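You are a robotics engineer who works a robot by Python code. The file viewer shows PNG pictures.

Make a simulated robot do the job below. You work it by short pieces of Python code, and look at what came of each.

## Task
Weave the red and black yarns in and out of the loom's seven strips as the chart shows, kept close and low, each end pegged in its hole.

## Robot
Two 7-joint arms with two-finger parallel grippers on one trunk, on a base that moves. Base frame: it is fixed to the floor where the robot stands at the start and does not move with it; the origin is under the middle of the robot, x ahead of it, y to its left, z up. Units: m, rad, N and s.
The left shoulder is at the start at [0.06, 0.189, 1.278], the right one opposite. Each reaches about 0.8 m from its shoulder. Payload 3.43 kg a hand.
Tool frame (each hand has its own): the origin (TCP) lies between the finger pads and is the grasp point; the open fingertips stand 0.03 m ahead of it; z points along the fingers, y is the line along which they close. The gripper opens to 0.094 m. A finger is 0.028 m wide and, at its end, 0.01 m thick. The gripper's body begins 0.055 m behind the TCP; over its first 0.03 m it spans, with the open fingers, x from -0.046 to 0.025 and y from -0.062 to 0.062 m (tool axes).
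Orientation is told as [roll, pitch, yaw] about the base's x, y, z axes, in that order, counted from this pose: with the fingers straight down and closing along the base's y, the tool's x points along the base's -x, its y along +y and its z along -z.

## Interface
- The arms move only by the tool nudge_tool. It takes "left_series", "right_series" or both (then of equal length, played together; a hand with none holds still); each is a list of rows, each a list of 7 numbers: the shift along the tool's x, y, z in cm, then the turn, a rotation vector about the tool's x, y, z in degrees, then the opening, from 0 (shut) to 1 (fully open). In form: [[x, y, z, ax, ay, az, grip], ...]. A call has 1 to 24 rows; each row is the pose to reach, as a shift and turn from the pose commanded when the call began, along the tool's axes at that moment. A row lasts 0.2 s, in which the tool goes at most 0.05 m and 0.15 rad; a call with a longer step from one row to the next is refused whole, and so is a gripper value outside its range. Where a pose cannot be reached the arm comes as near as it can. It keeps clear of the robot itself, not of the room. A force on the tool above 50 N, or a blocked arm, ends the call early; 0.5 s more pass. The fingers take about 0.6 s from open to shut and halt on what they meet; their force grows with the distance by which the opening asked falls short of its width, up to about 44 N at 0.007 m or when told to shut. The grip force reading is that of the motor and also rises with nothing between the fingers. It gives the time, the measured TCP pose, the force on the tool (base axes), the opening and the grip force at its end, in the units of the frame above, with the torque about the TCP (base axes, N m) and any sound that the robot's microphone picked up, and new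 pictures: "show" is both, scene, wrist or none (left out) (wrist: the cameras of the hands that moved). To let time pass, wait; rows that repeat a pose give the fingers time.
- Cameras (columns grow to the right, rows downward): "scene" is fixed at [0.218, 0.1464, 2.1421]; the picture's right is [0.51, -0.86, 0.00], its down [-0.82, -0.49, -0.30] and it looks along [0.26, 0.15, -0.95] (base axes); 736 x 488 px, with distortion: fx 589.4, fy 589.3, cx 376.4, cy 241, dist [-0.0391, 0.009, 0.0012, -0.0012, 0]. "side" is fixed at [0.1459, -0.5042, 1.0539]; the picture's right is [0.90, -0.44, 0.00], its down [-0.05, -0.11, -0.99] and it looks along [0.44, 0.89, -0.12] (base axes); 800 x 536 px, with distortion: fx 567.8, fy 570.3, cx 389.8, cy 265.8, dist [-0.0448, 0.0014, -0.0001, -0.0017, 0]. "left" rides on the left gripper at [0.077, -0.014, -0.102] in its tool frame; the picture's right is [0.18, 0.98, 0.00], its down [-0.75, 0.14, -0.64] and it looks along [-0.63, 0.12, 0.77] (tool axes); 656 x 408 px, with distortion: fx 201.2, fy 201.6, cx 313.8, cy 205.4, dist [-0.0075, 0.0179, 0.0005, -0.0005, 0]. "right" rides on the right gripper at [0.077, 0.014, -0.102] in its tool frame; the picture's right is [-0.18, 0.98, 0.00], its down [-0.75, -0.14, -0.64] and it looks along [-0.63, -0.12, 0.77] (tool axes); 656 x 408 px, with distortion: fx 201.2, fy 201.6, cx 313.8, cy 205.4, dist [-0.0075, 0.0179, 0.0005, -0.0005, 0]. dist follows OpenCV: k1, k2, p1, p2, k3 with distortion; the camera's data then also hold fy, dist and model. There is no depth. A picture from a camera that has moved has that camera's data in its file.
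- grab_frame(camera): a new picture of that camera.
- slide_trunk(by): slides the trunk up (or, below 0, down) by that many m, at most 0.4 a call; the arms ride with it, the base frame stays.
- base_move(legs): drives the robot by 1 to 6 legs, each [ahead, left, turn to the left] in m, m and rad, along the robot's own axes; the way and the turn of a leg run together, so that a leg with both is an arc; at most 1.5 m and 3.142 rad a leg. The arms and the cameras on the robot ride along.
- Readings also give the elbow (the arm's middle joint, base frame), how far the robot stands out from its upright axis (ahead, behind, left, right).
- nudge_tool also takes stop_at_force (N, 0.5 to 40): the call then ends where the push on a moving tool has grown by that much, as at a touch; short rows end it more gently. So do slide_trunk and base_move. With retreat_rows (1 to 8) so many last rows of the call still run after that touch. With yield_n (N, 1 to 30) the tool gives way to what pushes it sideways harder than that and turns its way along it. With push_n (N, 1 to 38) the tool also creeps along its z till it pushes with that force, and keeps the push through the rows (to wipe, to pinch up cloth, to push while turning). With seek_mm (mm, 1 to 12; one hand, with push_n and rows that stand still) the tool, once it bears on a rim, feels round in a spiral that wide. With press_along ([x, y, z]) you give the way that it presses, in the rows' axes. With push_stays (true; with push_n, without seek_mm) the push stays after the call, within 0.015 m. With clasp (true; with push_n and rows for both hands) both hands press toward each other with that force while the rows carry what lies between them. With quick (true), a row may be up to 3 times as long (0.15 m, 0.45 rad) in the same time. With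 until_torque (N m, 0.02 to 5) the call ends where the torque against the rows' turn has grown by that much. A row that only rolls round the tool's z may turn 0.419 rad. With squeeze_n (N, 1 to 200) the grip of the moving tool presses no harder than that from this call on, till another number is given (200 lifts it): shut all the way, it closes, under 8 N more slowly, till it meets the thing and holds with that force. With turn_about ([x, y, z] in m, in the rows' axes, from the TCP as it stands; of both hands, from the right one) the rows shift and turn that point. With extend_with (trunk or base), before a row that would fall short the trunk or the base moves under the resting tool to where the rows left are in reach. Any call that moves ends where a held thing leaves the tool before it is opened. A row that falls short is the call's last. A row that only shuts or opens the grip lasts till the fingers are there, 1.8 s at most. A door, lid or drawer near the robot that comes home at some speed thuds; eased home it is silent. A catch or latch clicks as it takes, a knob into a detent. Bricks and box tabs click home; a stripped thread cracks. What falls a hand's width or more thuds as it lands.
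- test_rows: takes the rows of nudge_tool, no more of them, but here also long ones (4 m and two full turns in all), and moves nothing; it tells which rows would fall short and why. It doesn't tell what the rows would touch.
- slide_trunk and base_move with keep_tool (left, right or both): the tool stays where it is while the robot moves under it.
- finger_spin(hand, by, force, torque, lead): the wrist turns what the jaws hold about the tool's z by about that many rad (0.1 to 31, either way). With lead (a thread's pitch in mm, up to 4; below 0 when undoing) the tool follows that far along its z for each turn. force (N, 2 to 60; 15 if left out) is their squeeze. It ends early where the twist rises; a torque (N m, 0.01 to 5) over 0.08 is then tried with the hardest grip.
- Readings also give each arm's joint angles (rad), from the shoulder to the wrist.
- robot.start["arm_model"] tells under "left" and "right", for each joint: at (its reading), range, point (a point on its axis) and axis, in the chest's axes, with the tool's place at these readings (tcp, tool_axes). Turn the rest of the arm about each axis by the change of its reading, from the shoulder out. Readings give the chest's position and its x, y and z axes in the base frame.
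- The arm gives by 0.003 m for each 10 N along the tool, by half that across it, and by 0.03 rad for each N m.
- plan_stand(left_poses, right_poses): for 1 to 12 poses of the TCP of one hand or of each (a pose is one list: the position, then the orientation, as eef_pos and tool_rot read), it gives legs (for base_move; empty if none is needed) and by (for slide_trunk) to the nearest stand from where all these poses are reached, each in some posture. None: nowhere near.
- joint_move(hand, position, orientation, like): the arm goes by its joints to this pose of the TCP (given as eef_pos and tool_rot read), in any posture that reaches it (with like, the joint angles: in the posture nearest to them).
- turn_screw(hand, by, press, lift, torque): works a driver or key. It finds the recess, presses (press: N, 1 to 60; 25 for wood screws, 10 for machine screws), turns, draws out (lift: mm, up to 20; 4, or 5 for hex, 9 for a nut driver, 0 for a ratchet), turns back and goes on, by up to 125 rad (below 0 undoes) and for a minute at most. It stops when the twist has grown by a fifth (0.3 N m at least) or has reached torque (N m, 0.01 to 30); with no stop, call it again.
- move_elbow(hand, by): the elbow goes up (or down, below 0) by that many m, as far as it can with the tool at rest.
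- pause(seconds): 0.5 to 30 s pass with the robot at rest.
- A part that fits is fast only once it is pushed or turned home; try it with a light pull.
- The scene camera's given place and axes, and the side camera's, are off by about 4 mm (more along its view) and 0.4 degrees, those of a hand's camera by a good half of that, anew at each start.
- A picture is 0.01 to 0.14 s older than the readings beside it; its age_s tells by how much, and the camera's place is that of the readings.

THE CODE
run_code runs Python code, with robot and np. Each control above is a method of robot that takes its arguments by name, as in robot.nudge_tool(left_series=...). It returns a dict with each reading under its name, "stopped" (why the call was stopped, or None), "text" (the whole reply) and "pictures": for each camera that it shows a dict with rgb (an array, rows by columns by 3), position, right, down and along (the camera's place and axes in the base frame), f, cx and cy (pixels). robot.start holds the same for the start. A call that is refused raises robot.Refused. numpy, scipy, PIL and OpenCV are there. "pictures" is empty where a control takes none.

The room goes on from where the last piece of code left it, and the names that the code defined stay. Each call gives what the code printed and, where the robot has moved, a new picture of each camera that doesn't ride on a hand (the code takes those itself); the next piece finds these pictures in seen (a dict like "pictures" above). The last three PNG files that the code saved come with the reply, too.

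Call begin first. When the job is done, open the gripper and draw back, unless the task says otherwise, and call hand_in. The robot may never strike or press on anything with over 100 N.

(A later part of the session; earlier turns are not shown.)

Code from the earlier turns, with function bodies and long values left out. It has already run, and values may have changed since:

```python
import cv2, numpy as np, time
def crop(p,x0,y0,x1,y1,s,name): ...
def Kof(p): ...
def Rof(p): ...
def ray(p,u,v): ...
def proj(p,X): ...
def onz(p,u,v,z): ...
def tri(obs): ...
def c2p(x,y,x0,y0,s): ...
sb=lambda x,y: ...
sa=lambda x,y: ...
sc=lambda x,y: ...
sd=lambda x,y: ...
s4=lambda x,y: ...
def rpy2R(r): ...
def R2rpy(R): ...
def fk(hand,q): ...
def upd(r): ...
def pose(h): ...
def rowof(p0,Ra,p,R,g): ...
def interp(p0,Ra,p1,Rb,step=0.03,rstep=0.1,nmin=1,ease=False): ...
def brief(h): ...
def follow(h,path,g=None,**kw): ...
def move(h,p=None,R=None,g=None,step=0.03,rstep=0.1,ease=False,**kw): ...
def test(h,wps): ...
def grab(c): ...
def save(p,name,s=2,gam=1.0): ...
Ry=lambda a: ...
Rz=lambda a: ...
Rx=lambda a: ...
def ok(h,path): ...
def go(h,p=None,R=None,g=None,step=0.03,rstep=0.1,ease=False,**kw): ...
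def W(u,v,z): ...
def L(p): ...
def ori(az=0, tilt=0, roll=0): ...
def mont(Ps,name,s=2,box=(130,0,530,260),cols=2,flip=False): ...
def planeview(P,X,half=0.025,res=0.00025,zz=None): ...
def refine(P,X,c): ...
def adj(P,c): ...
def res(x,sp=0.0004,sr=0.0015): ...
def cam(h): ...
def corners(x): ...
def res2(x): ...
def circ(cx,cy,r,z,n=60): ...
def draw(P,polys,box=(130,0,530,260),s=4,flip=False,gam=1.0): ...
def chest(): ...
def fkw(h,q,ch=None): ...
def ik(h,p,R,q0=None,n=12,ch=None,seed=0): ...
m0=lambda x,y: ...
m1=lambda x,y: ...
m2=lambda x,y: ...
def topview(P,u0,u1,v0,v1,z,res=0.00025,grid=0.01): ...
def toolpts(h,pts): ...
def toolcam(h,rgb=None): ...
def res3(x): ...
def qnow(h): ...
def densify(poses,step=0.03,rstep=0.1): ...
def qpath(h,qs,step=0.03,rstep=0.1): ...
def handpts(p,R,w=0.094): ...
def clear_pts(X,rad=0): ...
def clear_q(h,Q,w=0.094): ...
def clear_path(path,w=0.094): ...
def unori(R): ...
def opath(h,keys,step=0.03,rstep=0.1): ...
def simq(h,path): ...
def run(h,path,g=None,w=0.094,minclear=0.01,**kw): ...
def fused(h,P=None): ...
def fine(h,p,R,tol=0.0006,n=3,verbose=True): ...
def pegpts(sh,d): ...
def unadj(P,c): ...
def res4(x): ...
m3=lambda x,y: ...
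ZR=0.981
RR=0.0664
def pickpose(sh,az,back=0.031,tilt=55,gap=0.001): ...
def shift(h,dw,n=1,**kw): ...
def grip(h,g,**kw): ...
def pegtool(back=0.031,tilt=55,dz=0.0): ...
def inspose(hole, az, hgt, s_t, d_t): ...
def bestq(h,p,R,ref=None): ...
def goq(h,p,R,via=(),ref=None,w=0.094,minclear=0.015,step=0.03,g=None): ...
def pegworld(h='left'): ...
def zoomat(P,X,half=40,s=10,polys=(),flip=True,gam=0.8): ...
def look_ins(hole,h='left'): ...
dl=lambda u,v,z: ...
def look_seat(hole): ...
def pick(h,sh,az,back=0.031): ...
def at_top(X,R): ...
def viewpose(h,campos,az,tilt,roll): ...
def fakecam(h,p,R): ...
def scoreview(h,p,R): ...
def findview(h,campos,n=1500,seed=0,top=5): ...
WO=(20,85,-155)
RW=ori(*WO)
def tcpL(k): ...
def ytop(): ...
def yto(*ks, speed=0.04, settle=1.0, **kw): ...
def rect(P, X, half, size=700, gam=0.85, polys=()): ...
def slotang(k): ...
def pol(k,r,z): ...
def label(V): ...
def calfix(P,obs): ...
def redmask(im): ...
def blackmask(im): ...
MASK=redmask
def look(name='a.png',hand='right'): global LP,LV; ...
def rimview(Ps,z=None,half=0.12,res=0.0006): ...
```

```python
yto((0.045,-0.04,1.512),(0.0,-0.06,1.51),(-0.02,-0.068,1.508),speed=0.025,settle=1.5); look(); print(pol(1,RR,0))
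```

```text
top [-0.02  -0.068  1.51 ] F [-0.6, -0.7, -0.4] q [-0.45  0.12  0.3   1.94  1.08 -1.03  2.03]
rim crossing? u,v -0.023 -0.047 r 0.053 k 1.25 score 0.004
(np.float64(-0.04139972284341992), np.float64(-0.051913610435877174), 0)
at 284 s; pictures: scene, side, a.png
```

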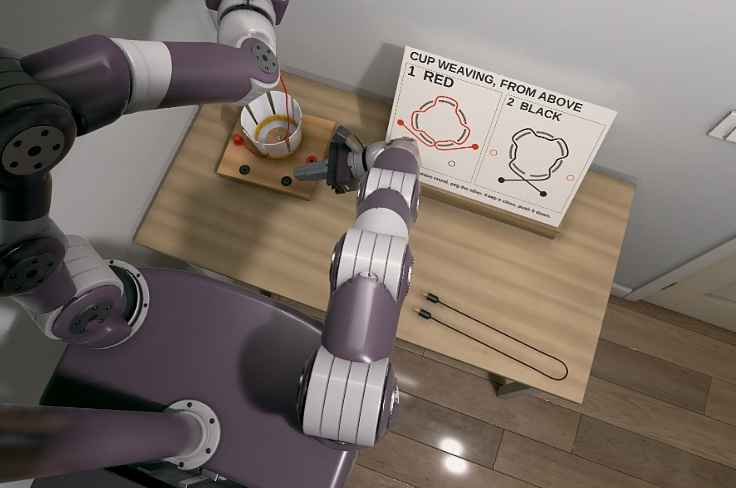

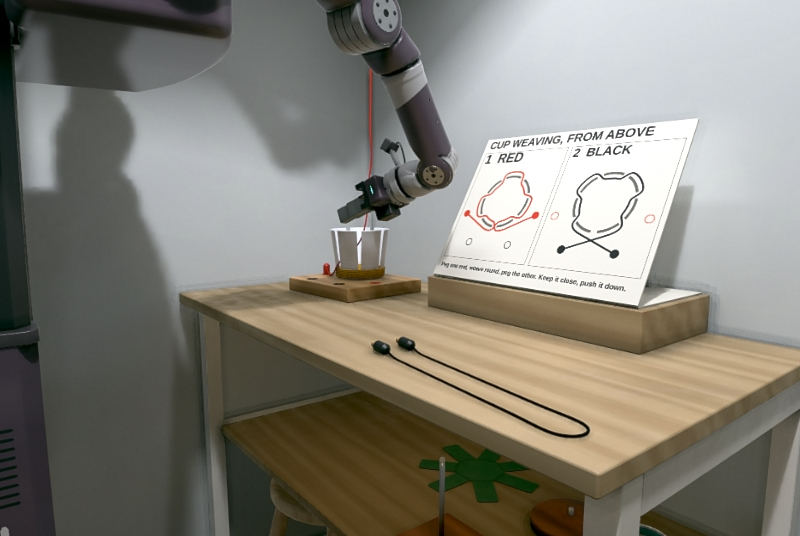

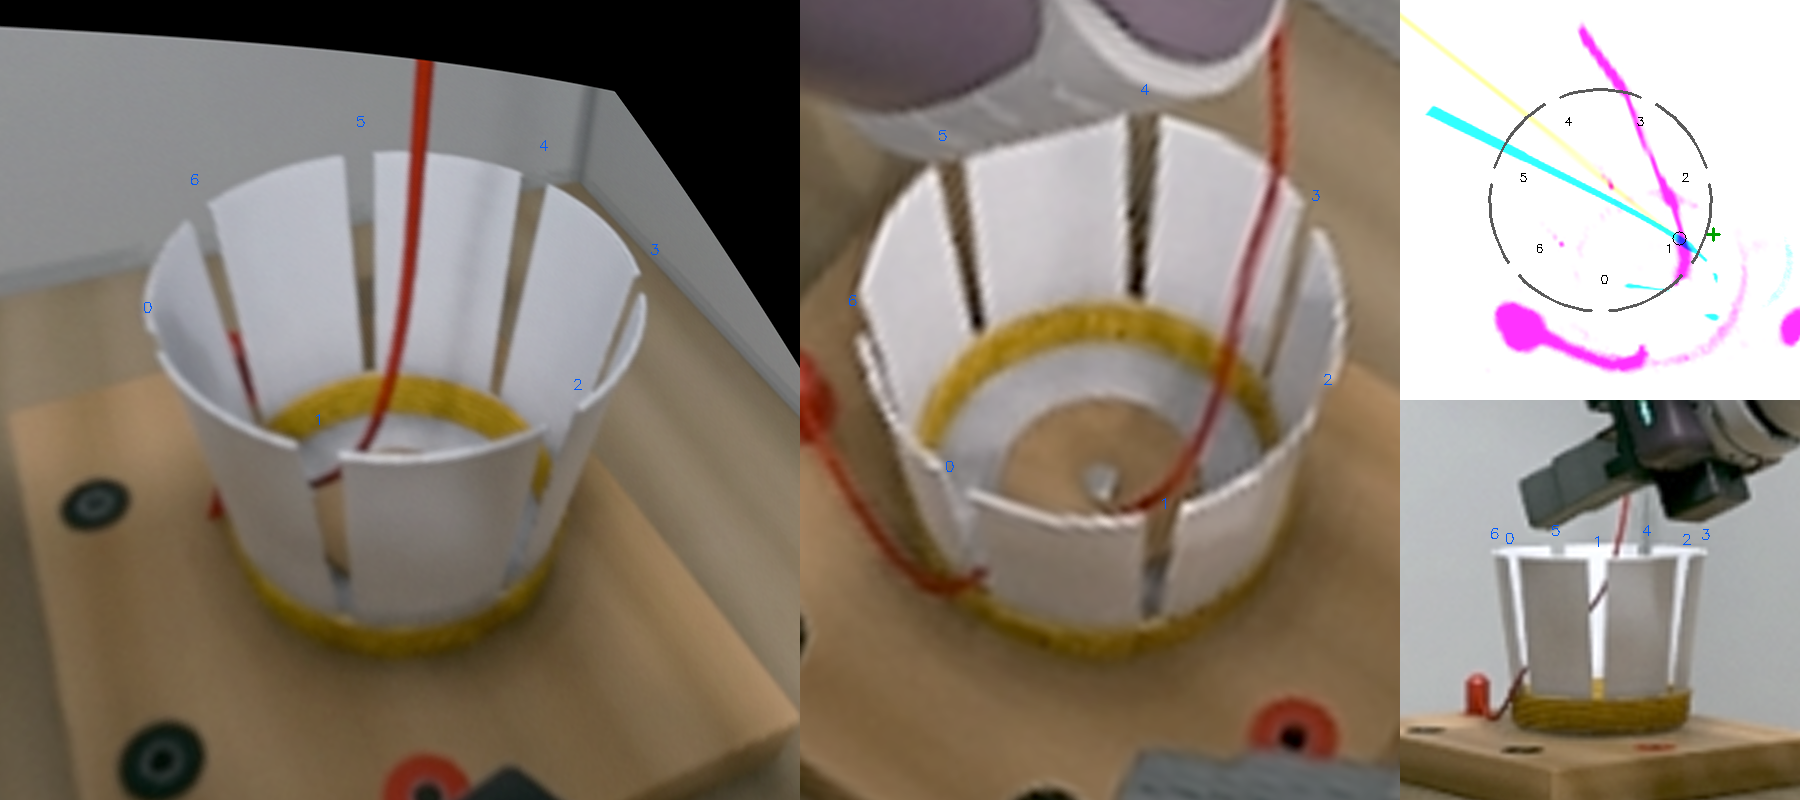

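```python
def crossing(near=None,rad=0.03,hand='right',half=0.12,res=0.001):
    Ps=[cam(hand),cam('scene'),cam('side')]; B=[]
    for P,s in zip(Ps,(1.2,1.2,2.5)):
        Q=dict(P); Q['rgb']=(MASK(P['rgb'])*255).astype(np.uint8)
        B.append(cv2.GaussianBlur(topview(Q,-half,half,-half,half,ZR+0.008,res,grid=0).astype(np.float32)/255,(0,0),s))
    S=B[0]*B[1]*(B[2]+0.01)+0.03*B[0]*B[2]
    n=S.shape[0]; U=half-np.arange(S.shape[0])[:,None]*res; V=half-np.arange(S.shape[1])[None,:]*res
    if near is not None: S=S*np.exp(-((U-near[0])**2+(V-near[1])**2)/(2*rad**2))
    i,j=np.unravel_index(S.argmax(),S.shape); return np.array([half-i*res,half-j*res]),float(S.max())
def kr(c): return round(float(((np.degrees(np.arctan2(c[1],c[0]))-180)%360)/(360/7)),2),round(float(np.hypot(*c[:2])),3)
def aim(target,n=4,tol=0.003,gain=1.3,maxstep=0.025):
    target=np.array(target[:2])
    for i in range(n+1):
        c,s=crossing(target); e=target-c; print('  cross',np.round(c,3),kr(c),'score',round(s,4),'err',np.round(e,3))
        if np.linalg.norm(e)<tol or i==n or s<5e-4: break
        d=e*gain; d*=min(1,maxstep/np.linalg.norm(d)); t=ytop()
        yto((t[0]+d[0],t[1]+d[1],t[2]),speed=0.02,settle=1.0)
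    return c
def radial(k,d,dz=0,tang=0,speed=0.02):
    a=slotang(k); t=ytop(); yto((t[0]+d*np.cos(a)-tang*np.sin(a),t[1]+d*np.sin(a)+tang*np.cos(a),t[2]+dz),speed=speed,settle=1.0)
aim(pol(1,0.059,0)); radial(1,0.035); look()
```

```text
cross [-0.025 -0.05 ] (1.23, 0.056) score 0.1112 err [-0.012  0.004]
top [-0.034 -0.064  1.508] F [-0.9, 0.9, -0.3] q [-0.46  0.08  0.31  1.99  1.09 -1.05  2.04]
  cross [-0.027 -0.052] (1.22, 0.059) score 0.062 err [-0.01   0.006]
top [-0.048 -0.056  1.507] F [0.0, 0.8, -1.0] q [-0.46  0.02  0.32  2.05  1.07 -1.05  2.06]
  cross [-0.034 -0.053] (1.11, 0.063) score 0.0323 err [-0.003  0.007]
top [-0.051 -0.048  1.507] F [0.2, -0.3, 0.0] q [-0.44  0.    0.33  2.07  1.06 -1.03  2.07]
  cross [-0.035 -0.053] (1.1, 0.064) score 0.0085 err [-0.002  0.007]
top [-0.055 -0.04   1.51 ] F [0.3, -0.6, 0.2] q [-0.41 -0.02  0.34  2.09  1.03 -1.03  2.09]
  cross [-0.036 -0.051] (1.07, 0.062) score 0.0088 err [-0.001  0.005]
top [-0.075 -0.064  1.509] F [0.1, 0.0, 0.5] q [-0.53 -0.04  0.33  2.11  1.13 -1.1   2.05]
rim crossing? u,v -0.046 -0.055 r 0.071 k 0.97 score 0.002
at 298 s; pictures: scene, side, a.png
```

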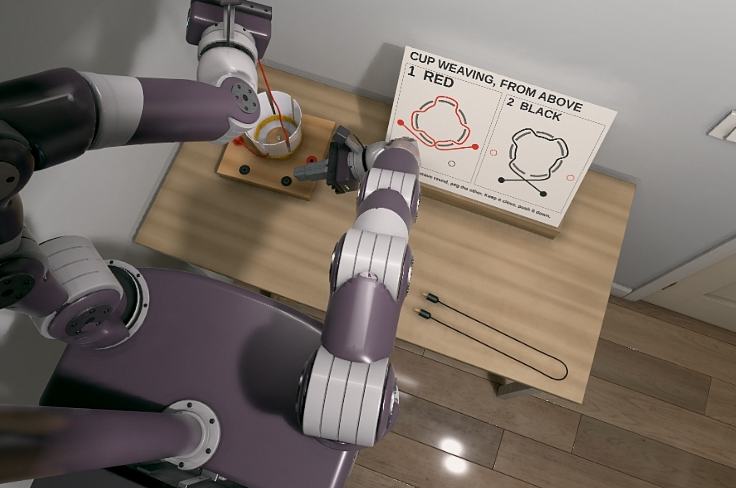

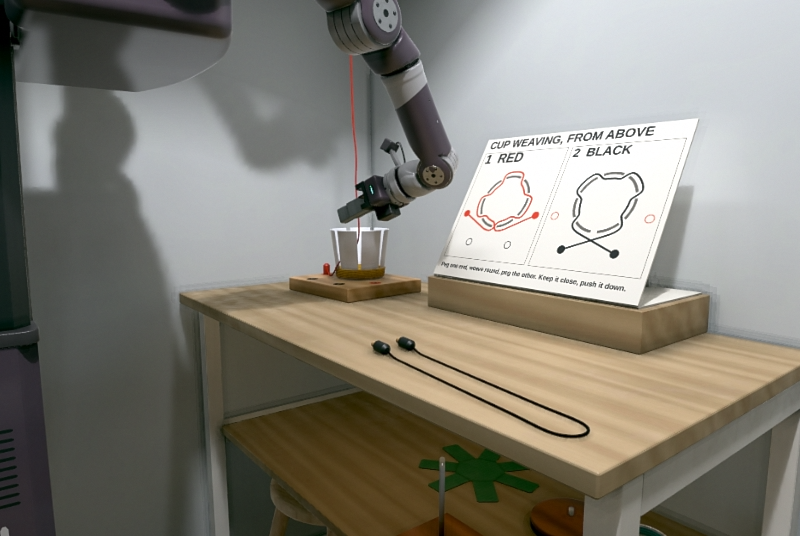

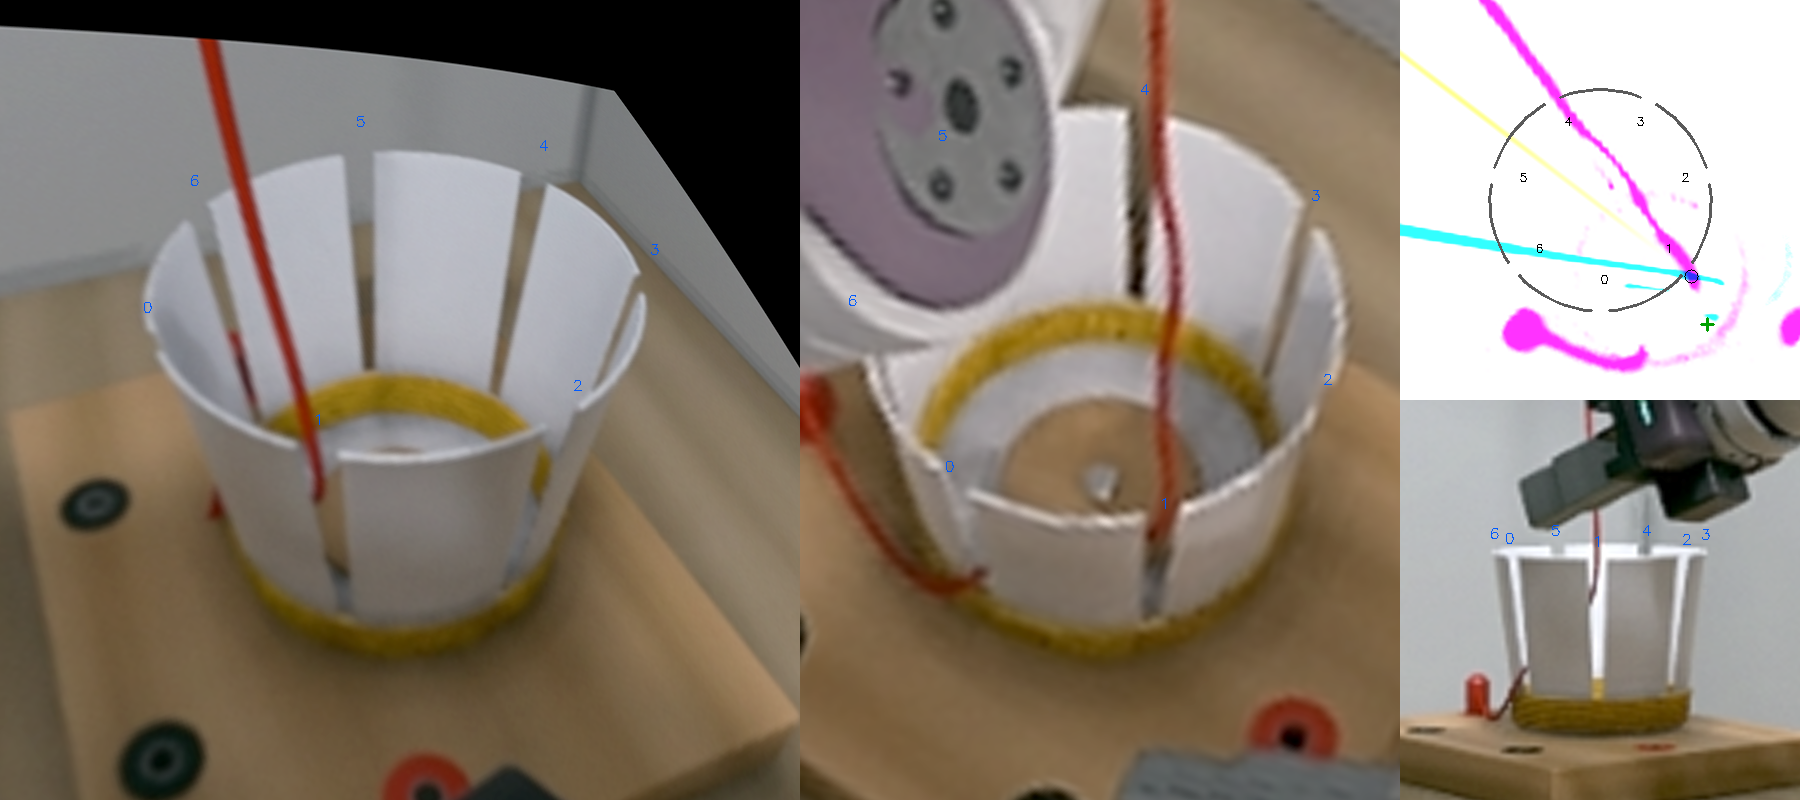

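```python
p,R=pose('right'); go('right',p+dl(-0.03,-0.035,0.01),R,step=0.015); brief('right'); print(L(cam('right')['position']))
yto((-0.055,-0.11,1.495),(-0.02,-0.145,1.465),(0.005,-0.155,1.445),speed=0.025,settle=1.5); look()
```

```text
right t 300.0 pos [0.5482 0.4825 1.0322] rot [-0.232  1.16  -1.292] F [0.6, 0.1, -0.6] w 0.0 gf 20.9 q [-0.101, 1.457, 0.51, 0.752, -1.958, -1.304, -2.618] stop None
[-0.1146 -0.2248  1.1415]
top [ 0.005 -0.155  1.446] F [0.3, -0.4, -0.1] q [-0.61  0.41  0.33  1.68  1.19 -1.16  2.05]
rim crossing? u,v -0.006 -0.119 r 0.12 k 1.69 score 0.011
at 309 s; pictures: scene, side, a.png
```

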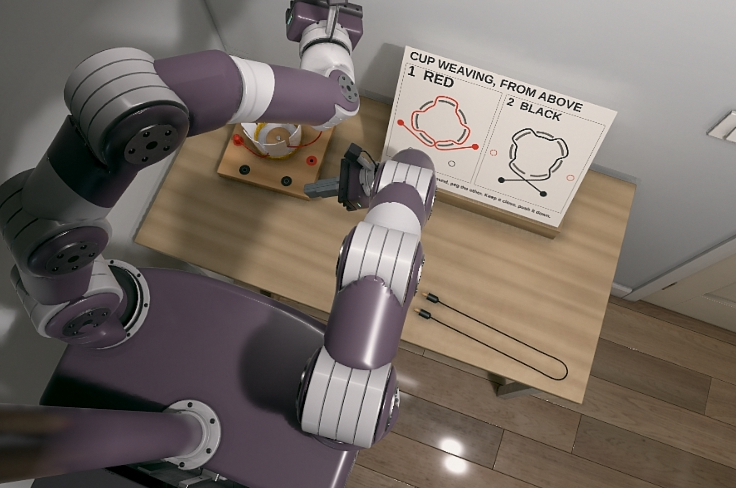

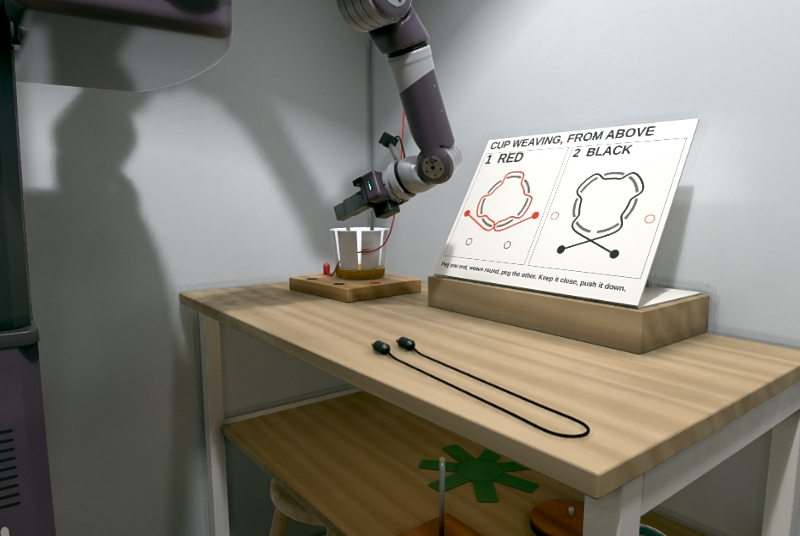

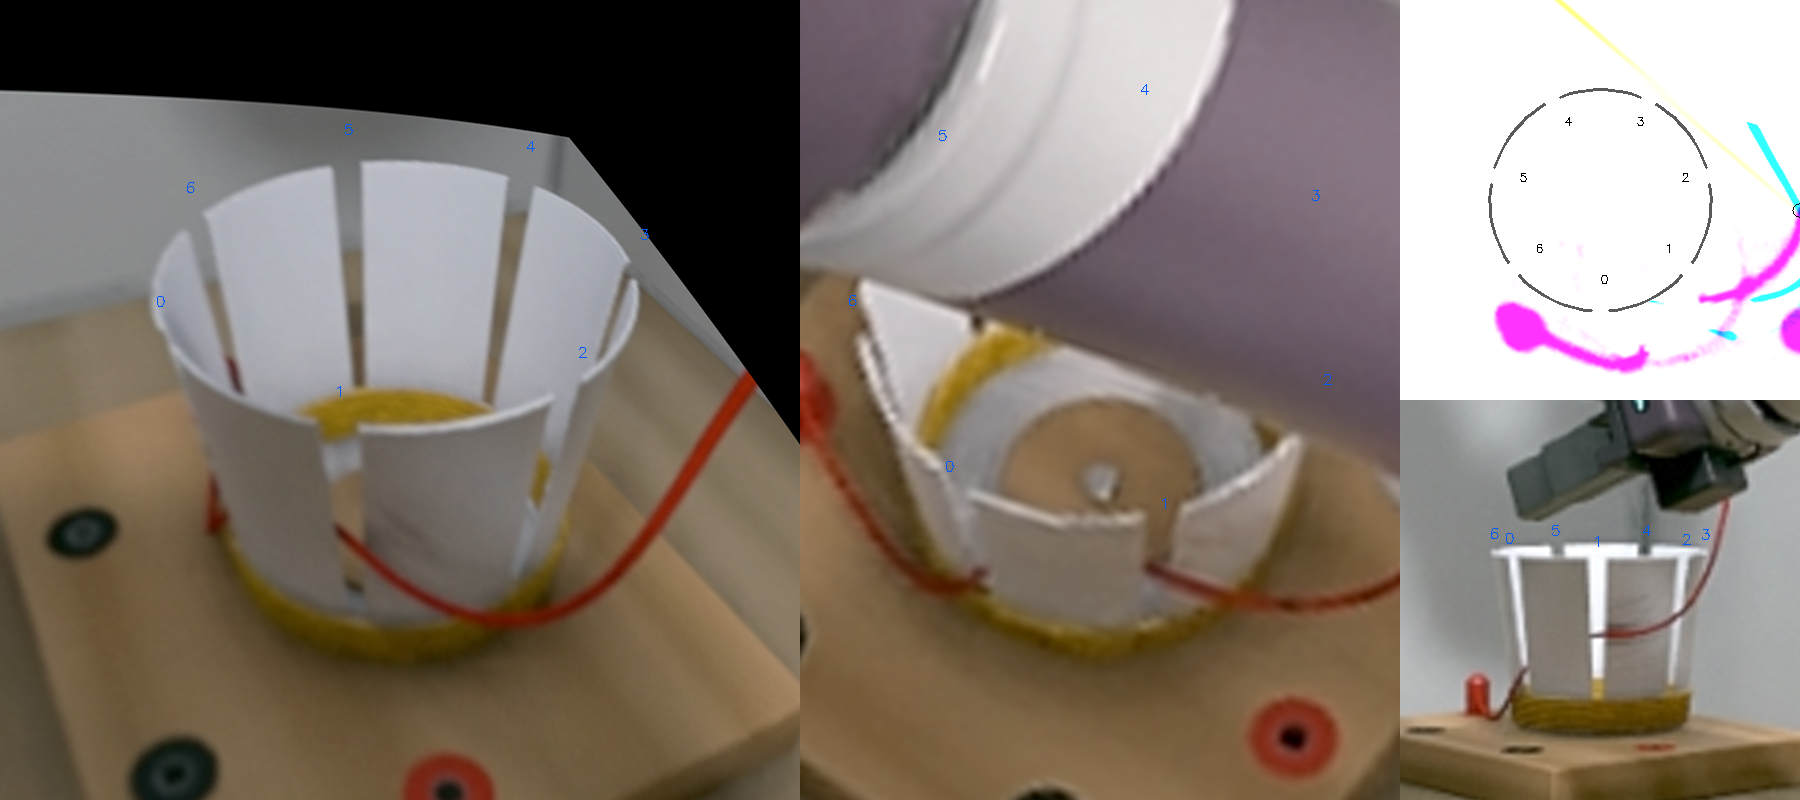

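```python
yto((0.005,-0.155,1.40),speed=0.03,settle=1.5); look('b.png')
yto((0.02,-0.15,1.44),speed=0.03,settle=1.5); look()
```

```text
top [ 0.005 -0.155  1.4  ] F [-0.5, 0.4, 0.2] q [-0.61  0.48  0.39  1.66  1.16 -1.2   2.15]
rim crossing? u,v -0.06 -0.101 r 0.118 k 1.15 score 0.001
top [ 0.021 -0.151  1.439] F [0.1, 1.3, -1.6] q [-0.57  0.44  0.34  1.64  1.16 -1.13  2.05]
rim crossing? u,v -0.002 -0.117 r 0.117 k 1.73 score 0.205
at 317 s; pictures: scene, side, b.png, a.png
```

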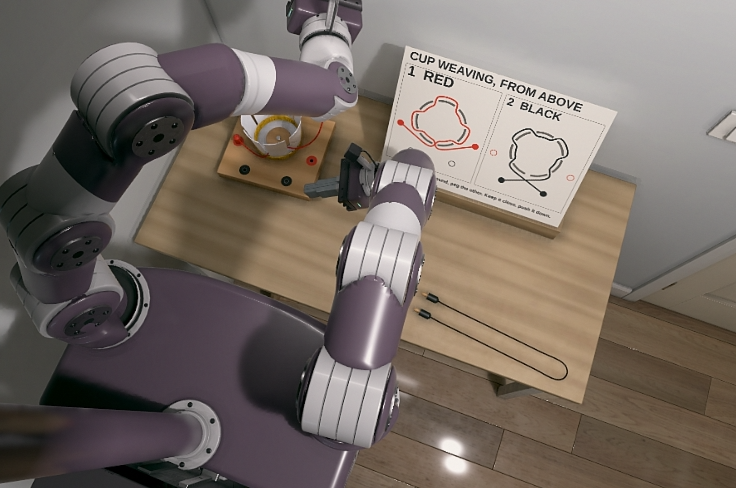

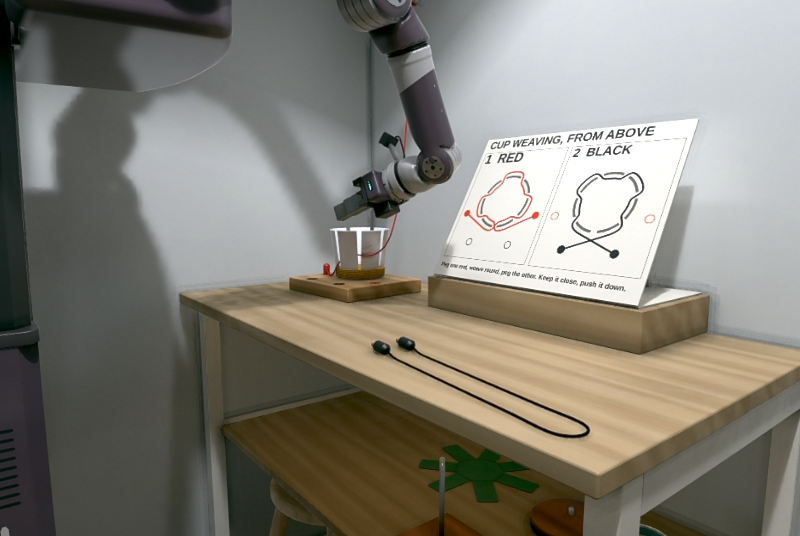

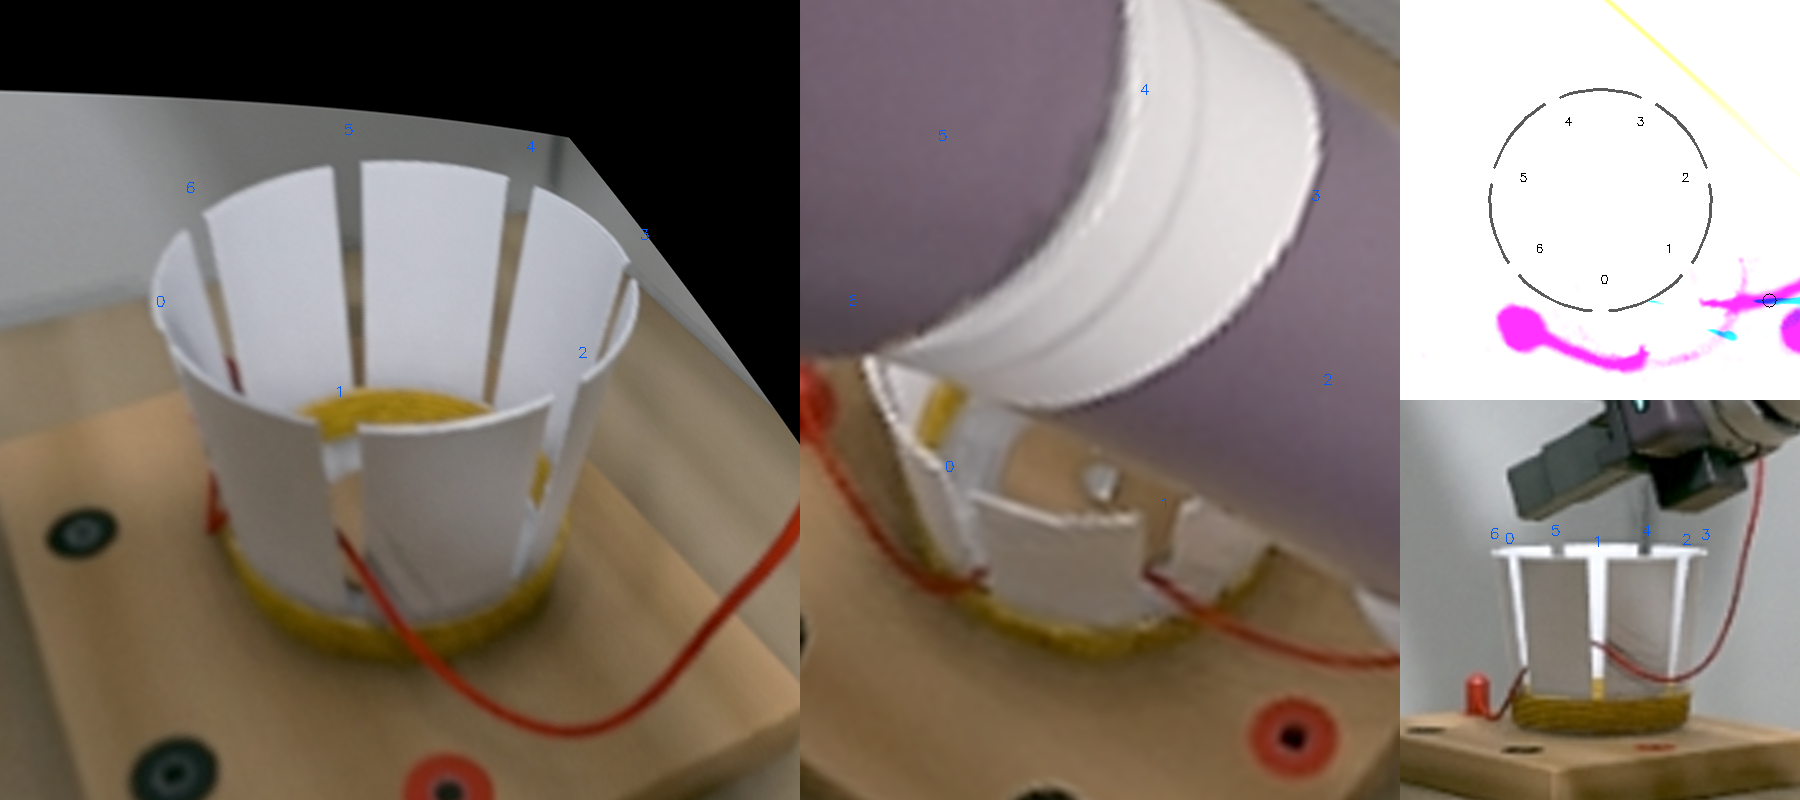

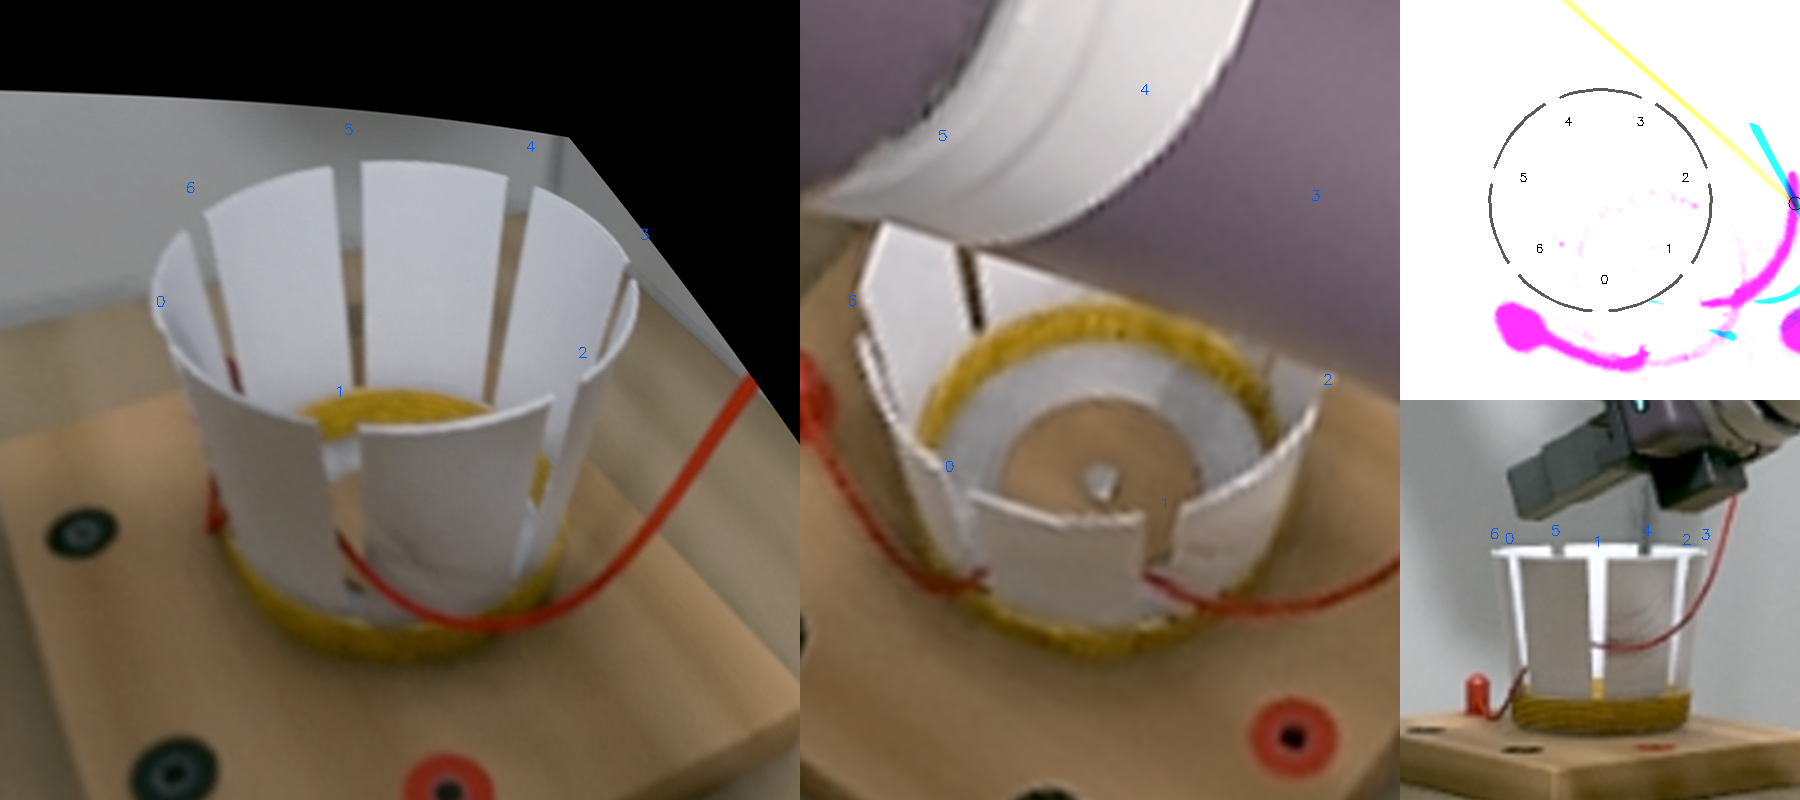

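```python
def reorient(wo):
    global WO,RW
    X=W(*ytop()); a=np.array(WO,float); b=np.array(wo,float); n=int(np.abs(b-a).max()/2.5)+2
    path=[(at_top(X,ori(*(a+(b-a)*t))),ori(*(a+(b-a)*t))) for t in np.linspace(0,1,n)[1:]]
    run('left',path,w=0.015); WO=wo; RW=ori(*wo); print(np.round(qnow('left'),2))
R=ori(-8,90,-155)
for k in [(0.02,-0.15,1.44),(0.0,0.07,1.40),(0.13,0,1.33),(0.1,0.12,1.3),(0,0.14,1.22),(-0.12,0,1.15)]:
    s=ik('left',at_top(W(*k),R),R,q0=qnow('left')); print('  ',k,np.round(s[0],2) if s else None, clear_q('left',s,0.015) if s else '')
reorient((-8,90,-155))
yto((0.035,-0.115,1.455),(0.035,-0.09,1.46),speed=0.025,settle=1.5); look()
```

```text
(0.02, -0.15, 1.44) [-0.34  0.3   0.4   1.92  0.31 -1.07  2.56] {'wallL': 0.18, 'wallB': 0.157, 'table': 0.508, 'cup': 0.424, 'board': 0.519, 'chart': 0.343}
   (0.0, 0.07, 1.4) [ 0.35  0.36  0.4   2.08 -0.44 -1.29  2.83] {'wallL': 0.077, 'wallB': 0.192, 'table': 0.503, 'cup': 0.365, 'board': 0.475, 'chart': 0.427}
   (0.13, 0, 1.33) [ 0.1   0.76  0.4   1.51 -0.19 -1.11  2.8 ] {'wallL': 0.138, 'wallB': 0.058, 'table': 0.433, 'cup': 0.295, 'board': 0.405, 'chart': 0.271}
   (0.1, 0.12, 1.3) [ 0.4   0.83  0.4   1.52 -0.5  -1.22  2.89] {'wallL': 0.021, 'wallB': 0.096, 'table': 0.403, 'cup': 0.266, 'board': 0.375, 'chart': 0.372}
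   (0, 0.14, 1.22) [ 0.55  0.98  0.4   1.75 -0.63 -1.57  2.71] {'wallL': 0.007, 'wallB': 0.197, 'table': 0.323, 'cup': 0.195, 'board': 0.295, 'chart': 0.393}
   (-0.12, 0, 1.15) [ 0.15  0.87  1.14  1.55 -0.24 -1.98  2.61] {'wallL': 0.143, 'wallB': 0.307, 'table': 0.253, 'cup': 0.169, 'board': 0.237, 'chart': 0.301}
[-0.35  0.24  0.51  1.85  0.32 -1.04  2.54]
top [ 0.035 -0.091  1.463] F [0.4, -0.2, 0.7] q [-0.17  0.18  0.49  1.87  0.12 -0.98  2.64]
rim crossing? u,v 0.003 -0.084 r 0.084 k 1.79 score 0.215
at 325 s; pictures: scene, side, a.png
```

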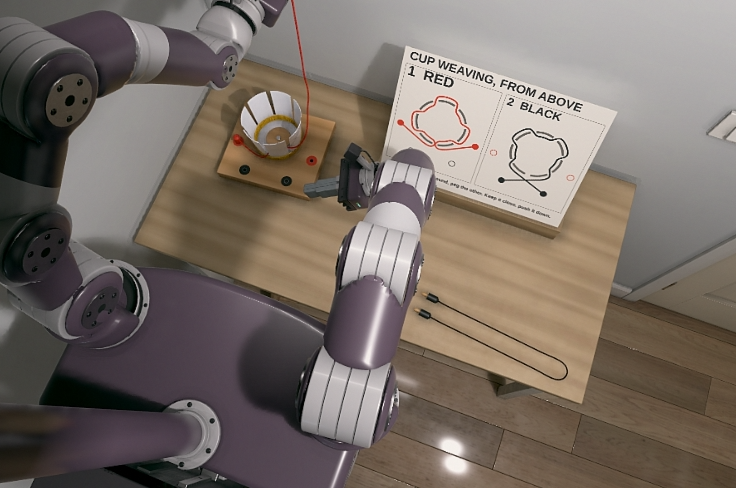

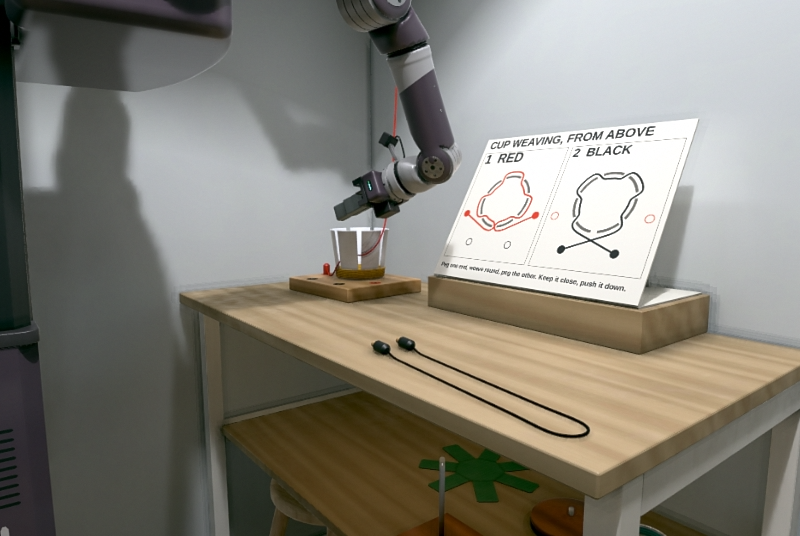

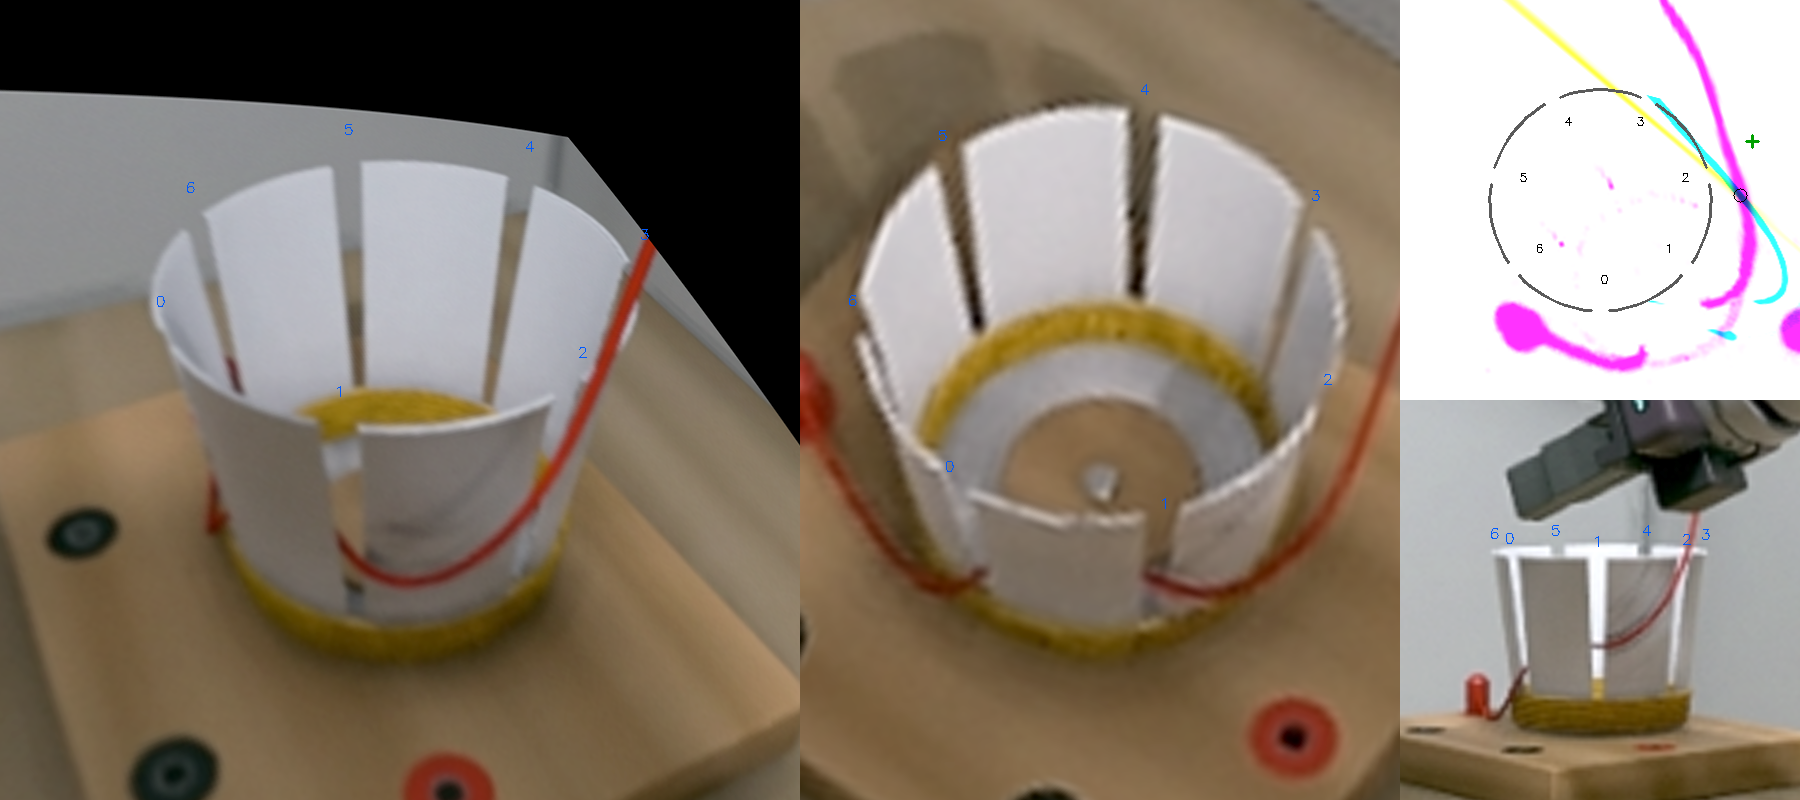

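```python
p,R=viewpose('right',W(-0.10,-0.235,1.14),88,70,-174); print(clear_path([(p,R)],0), L(p)); go('right',p,R,step=0.015); brief('right')
aim(pol(2,0.074,0),n=4); radial(2,-0.04,dz=0.0); look()
```

```text
{'wallL': 0.367, 'wallB': 0.242, 'table': 0.161, 'cup': 0.12, 'board': 0.144, 'chart': 0.082} [-0.12   -0.1634  1.0344]
right t 326.4 pos [0.5781 0.4949 1.0347] rot [-0.275  1.209 -1.646] F [-1.0, -0.3, -0.4] w 0.0 gf 21.0 q [-0.089, 1.395, 0.609, 0.808, -1.637, -1.225, -2.69] stop None
  cross [ 0.    -0.085] (1.75, 0.085) score 0.221 err [0.016 0.013]
top [ 0.055 -0.077  1.461] F [0.4, 0.2, -0.3] q [-0.12  0.23  0.48  1.81  0.05 -0.95  2.67]
  cross [ 0.007 -0.076] (1.85, 0.076) score 0.314 err [0.009 0.004]
top [ 0.068 -0.07   1.46 ] F [-0.3, 0.0, -1.0] q [-0.1   0.26  0.46  1.77  0.03 -0.91  2.69]
  cross [ 0.007 -0.074] (1.86, 0.074) score 0.2577 err [0.009 0.002]
top [ 0.08  -0.069  1.461] F [0.1, -0.2, -0.3] q [-0.09  0.3   0.45  1.72  0.03 -0.9   2.68]
  cross [ 0.005 -0.071] (1.83, 0.071) score 0.148 err [ 0.011 -0.001]
top [ 0.095 -0.069  1.461] F [0.6, 0.3, -0.8] q [-0.08  0.34  0.44  1.67  0.01 -0.87  2.7 ]
  cross [ 0.001 -0.071] (1.77, 0.071) score 0.1694 err [ 0.015 -0.001]
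top [ 0.087 -0.031  1.461] F [0.3, -0.3, -0.1] q [ 0.01  0.3   0.45  1.71 -0.12 -0.9   2.78]
rim crossing? u,v 0.002 -0.07 r 0.07 k 1.78 score 0.089
at 341 s; pictures: scene, side, a.png
```

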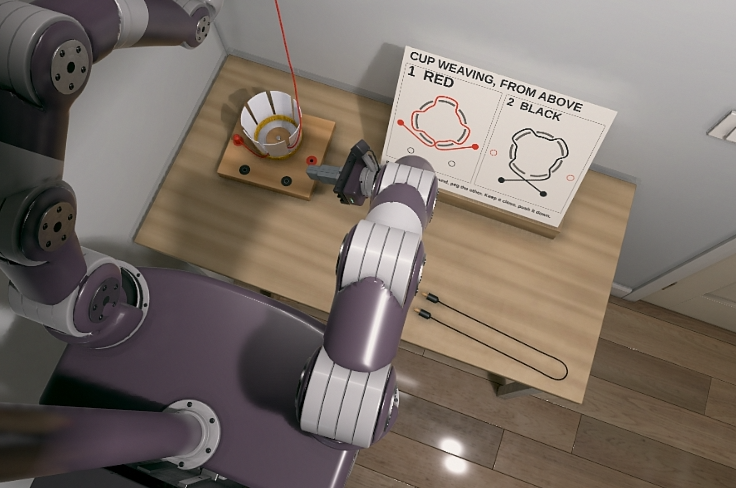

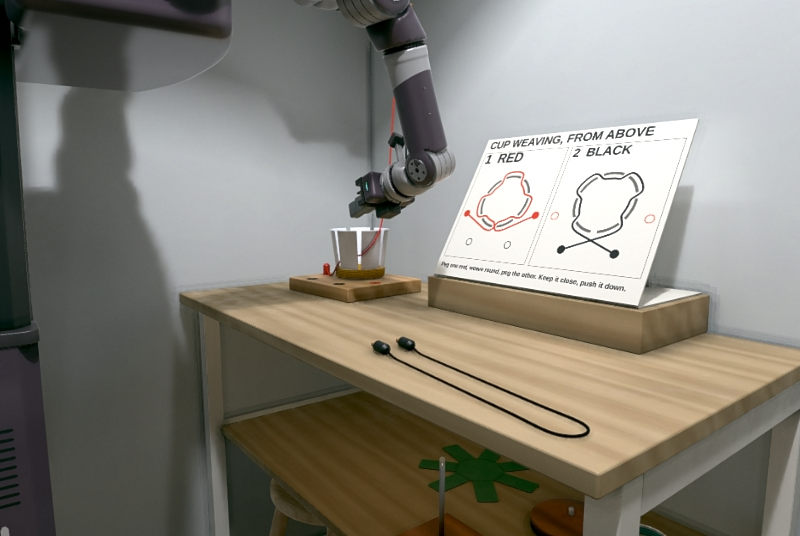

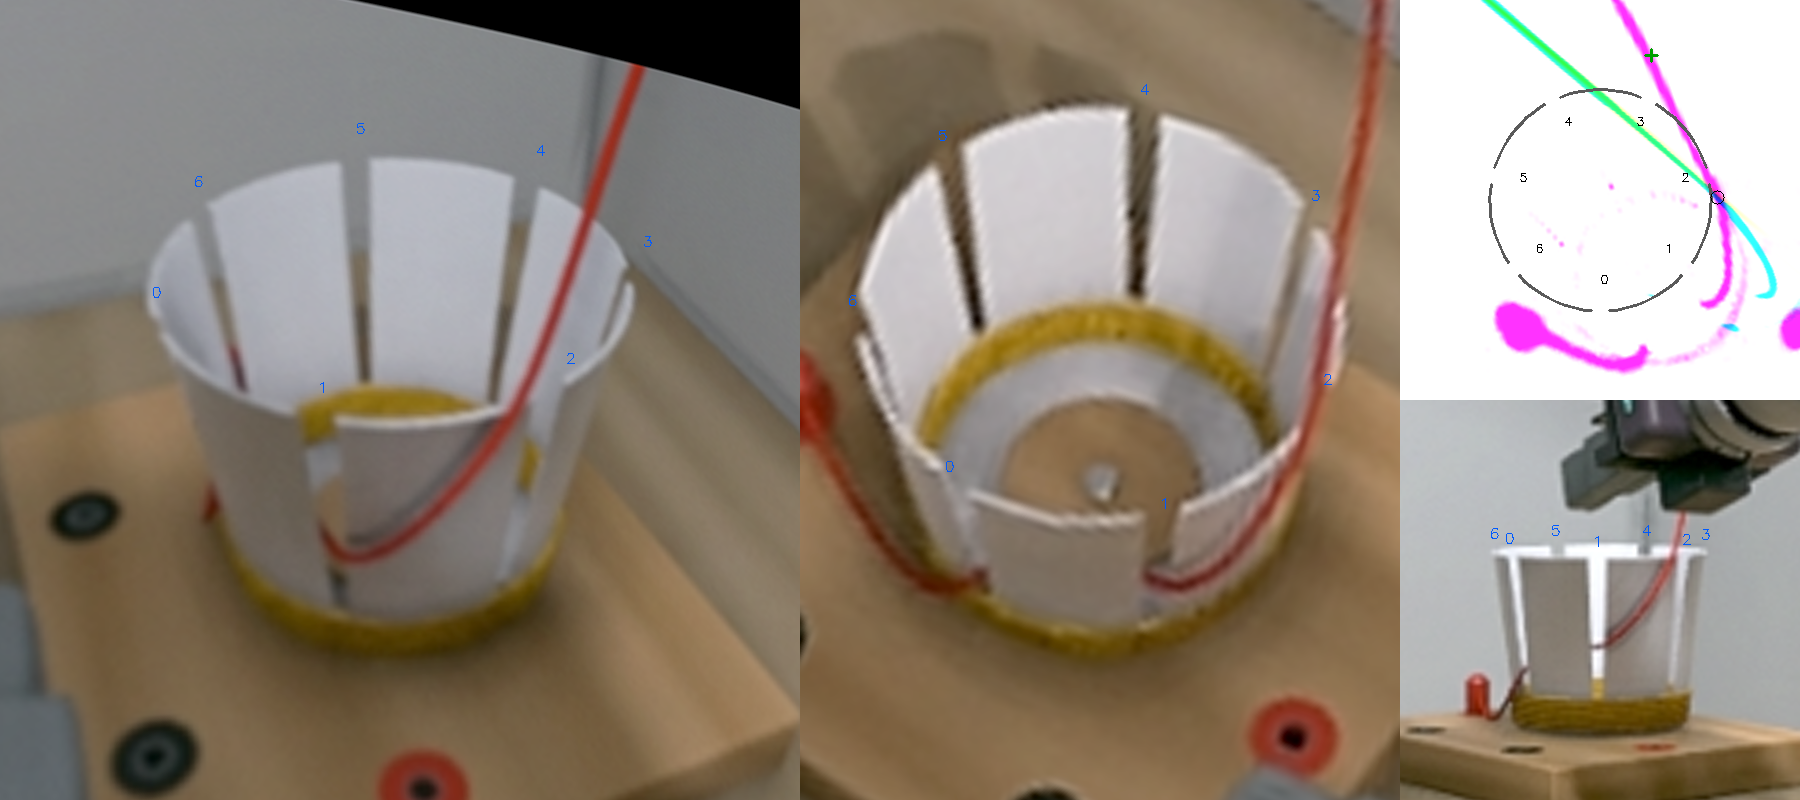

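```python
def aim(target,anchor,n=4,tol=0.0035,gain=1.2,maxstep=0.025):
    target=np.array(target[:2]); anchor=np.array(anchor[:2])
    for i in range(n+1):
        c,s=crossing(target); e=target-c; print('  cross',np.round(c,3),kr(c),'score',round(s,4),'err',np.round(e,3))
        if np.linalg.norm(e)<tol or i==n or s<5e-4: break
        e=e*min(1,maxstep/np.linalg.norm(e)); dd=np.linalg.norm(c+e-anchor)-np.linalg.norm(c-anchor); d=e*gain; t=ytop()
        yto((t[0]+d[0],t[1]+d[1],t[2]-0.75*dd),speed=0.02,settle=1.0)
    return c
yto((0.075,-0.085,1.458),(0.07,-0.08,1.45),speed=0.025)
aim(pol(2,0.075,0),pol(1,0.056,0),n=3); look('b.png'); radial(2,-0.04,dz=0.0); look()
```

```text
top [ 0.07  -0.079  1.448] F [0.5, -0.3, -1.7] q [-0.12  0.28  0.48  1.74  0.06 -0.94  2.67]
  cross [ 0.021 -0.082] (2.03, 0.085) score 0.244 err [-0.004  0.009]
top [ 0.065 -0.07   1.454] F [0.9, 0.1, -0.7] q [-0.1   0.25  0.48  1.77  0.03 -0.94  2.69]
  cross [ 0.015 -0.076] (1.97, 0.077) score 0.2679 err [0.002 0.003]
rim crossing? u,v 0.014 -0.076 r 0.077 k 1.96 score 0.24
top [ 0.055 -0.03   1.457] F [0.6, -0.3, 0.4] q [ 0.01  0.21  0.5   1.82 -0.1  -0.96  2.76]
rim crossing? u,v 0.011 -0.068 r 0.069 k 1.94 score 0.248
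at 352 s; pictures: scene, side, b.png, a.png
```

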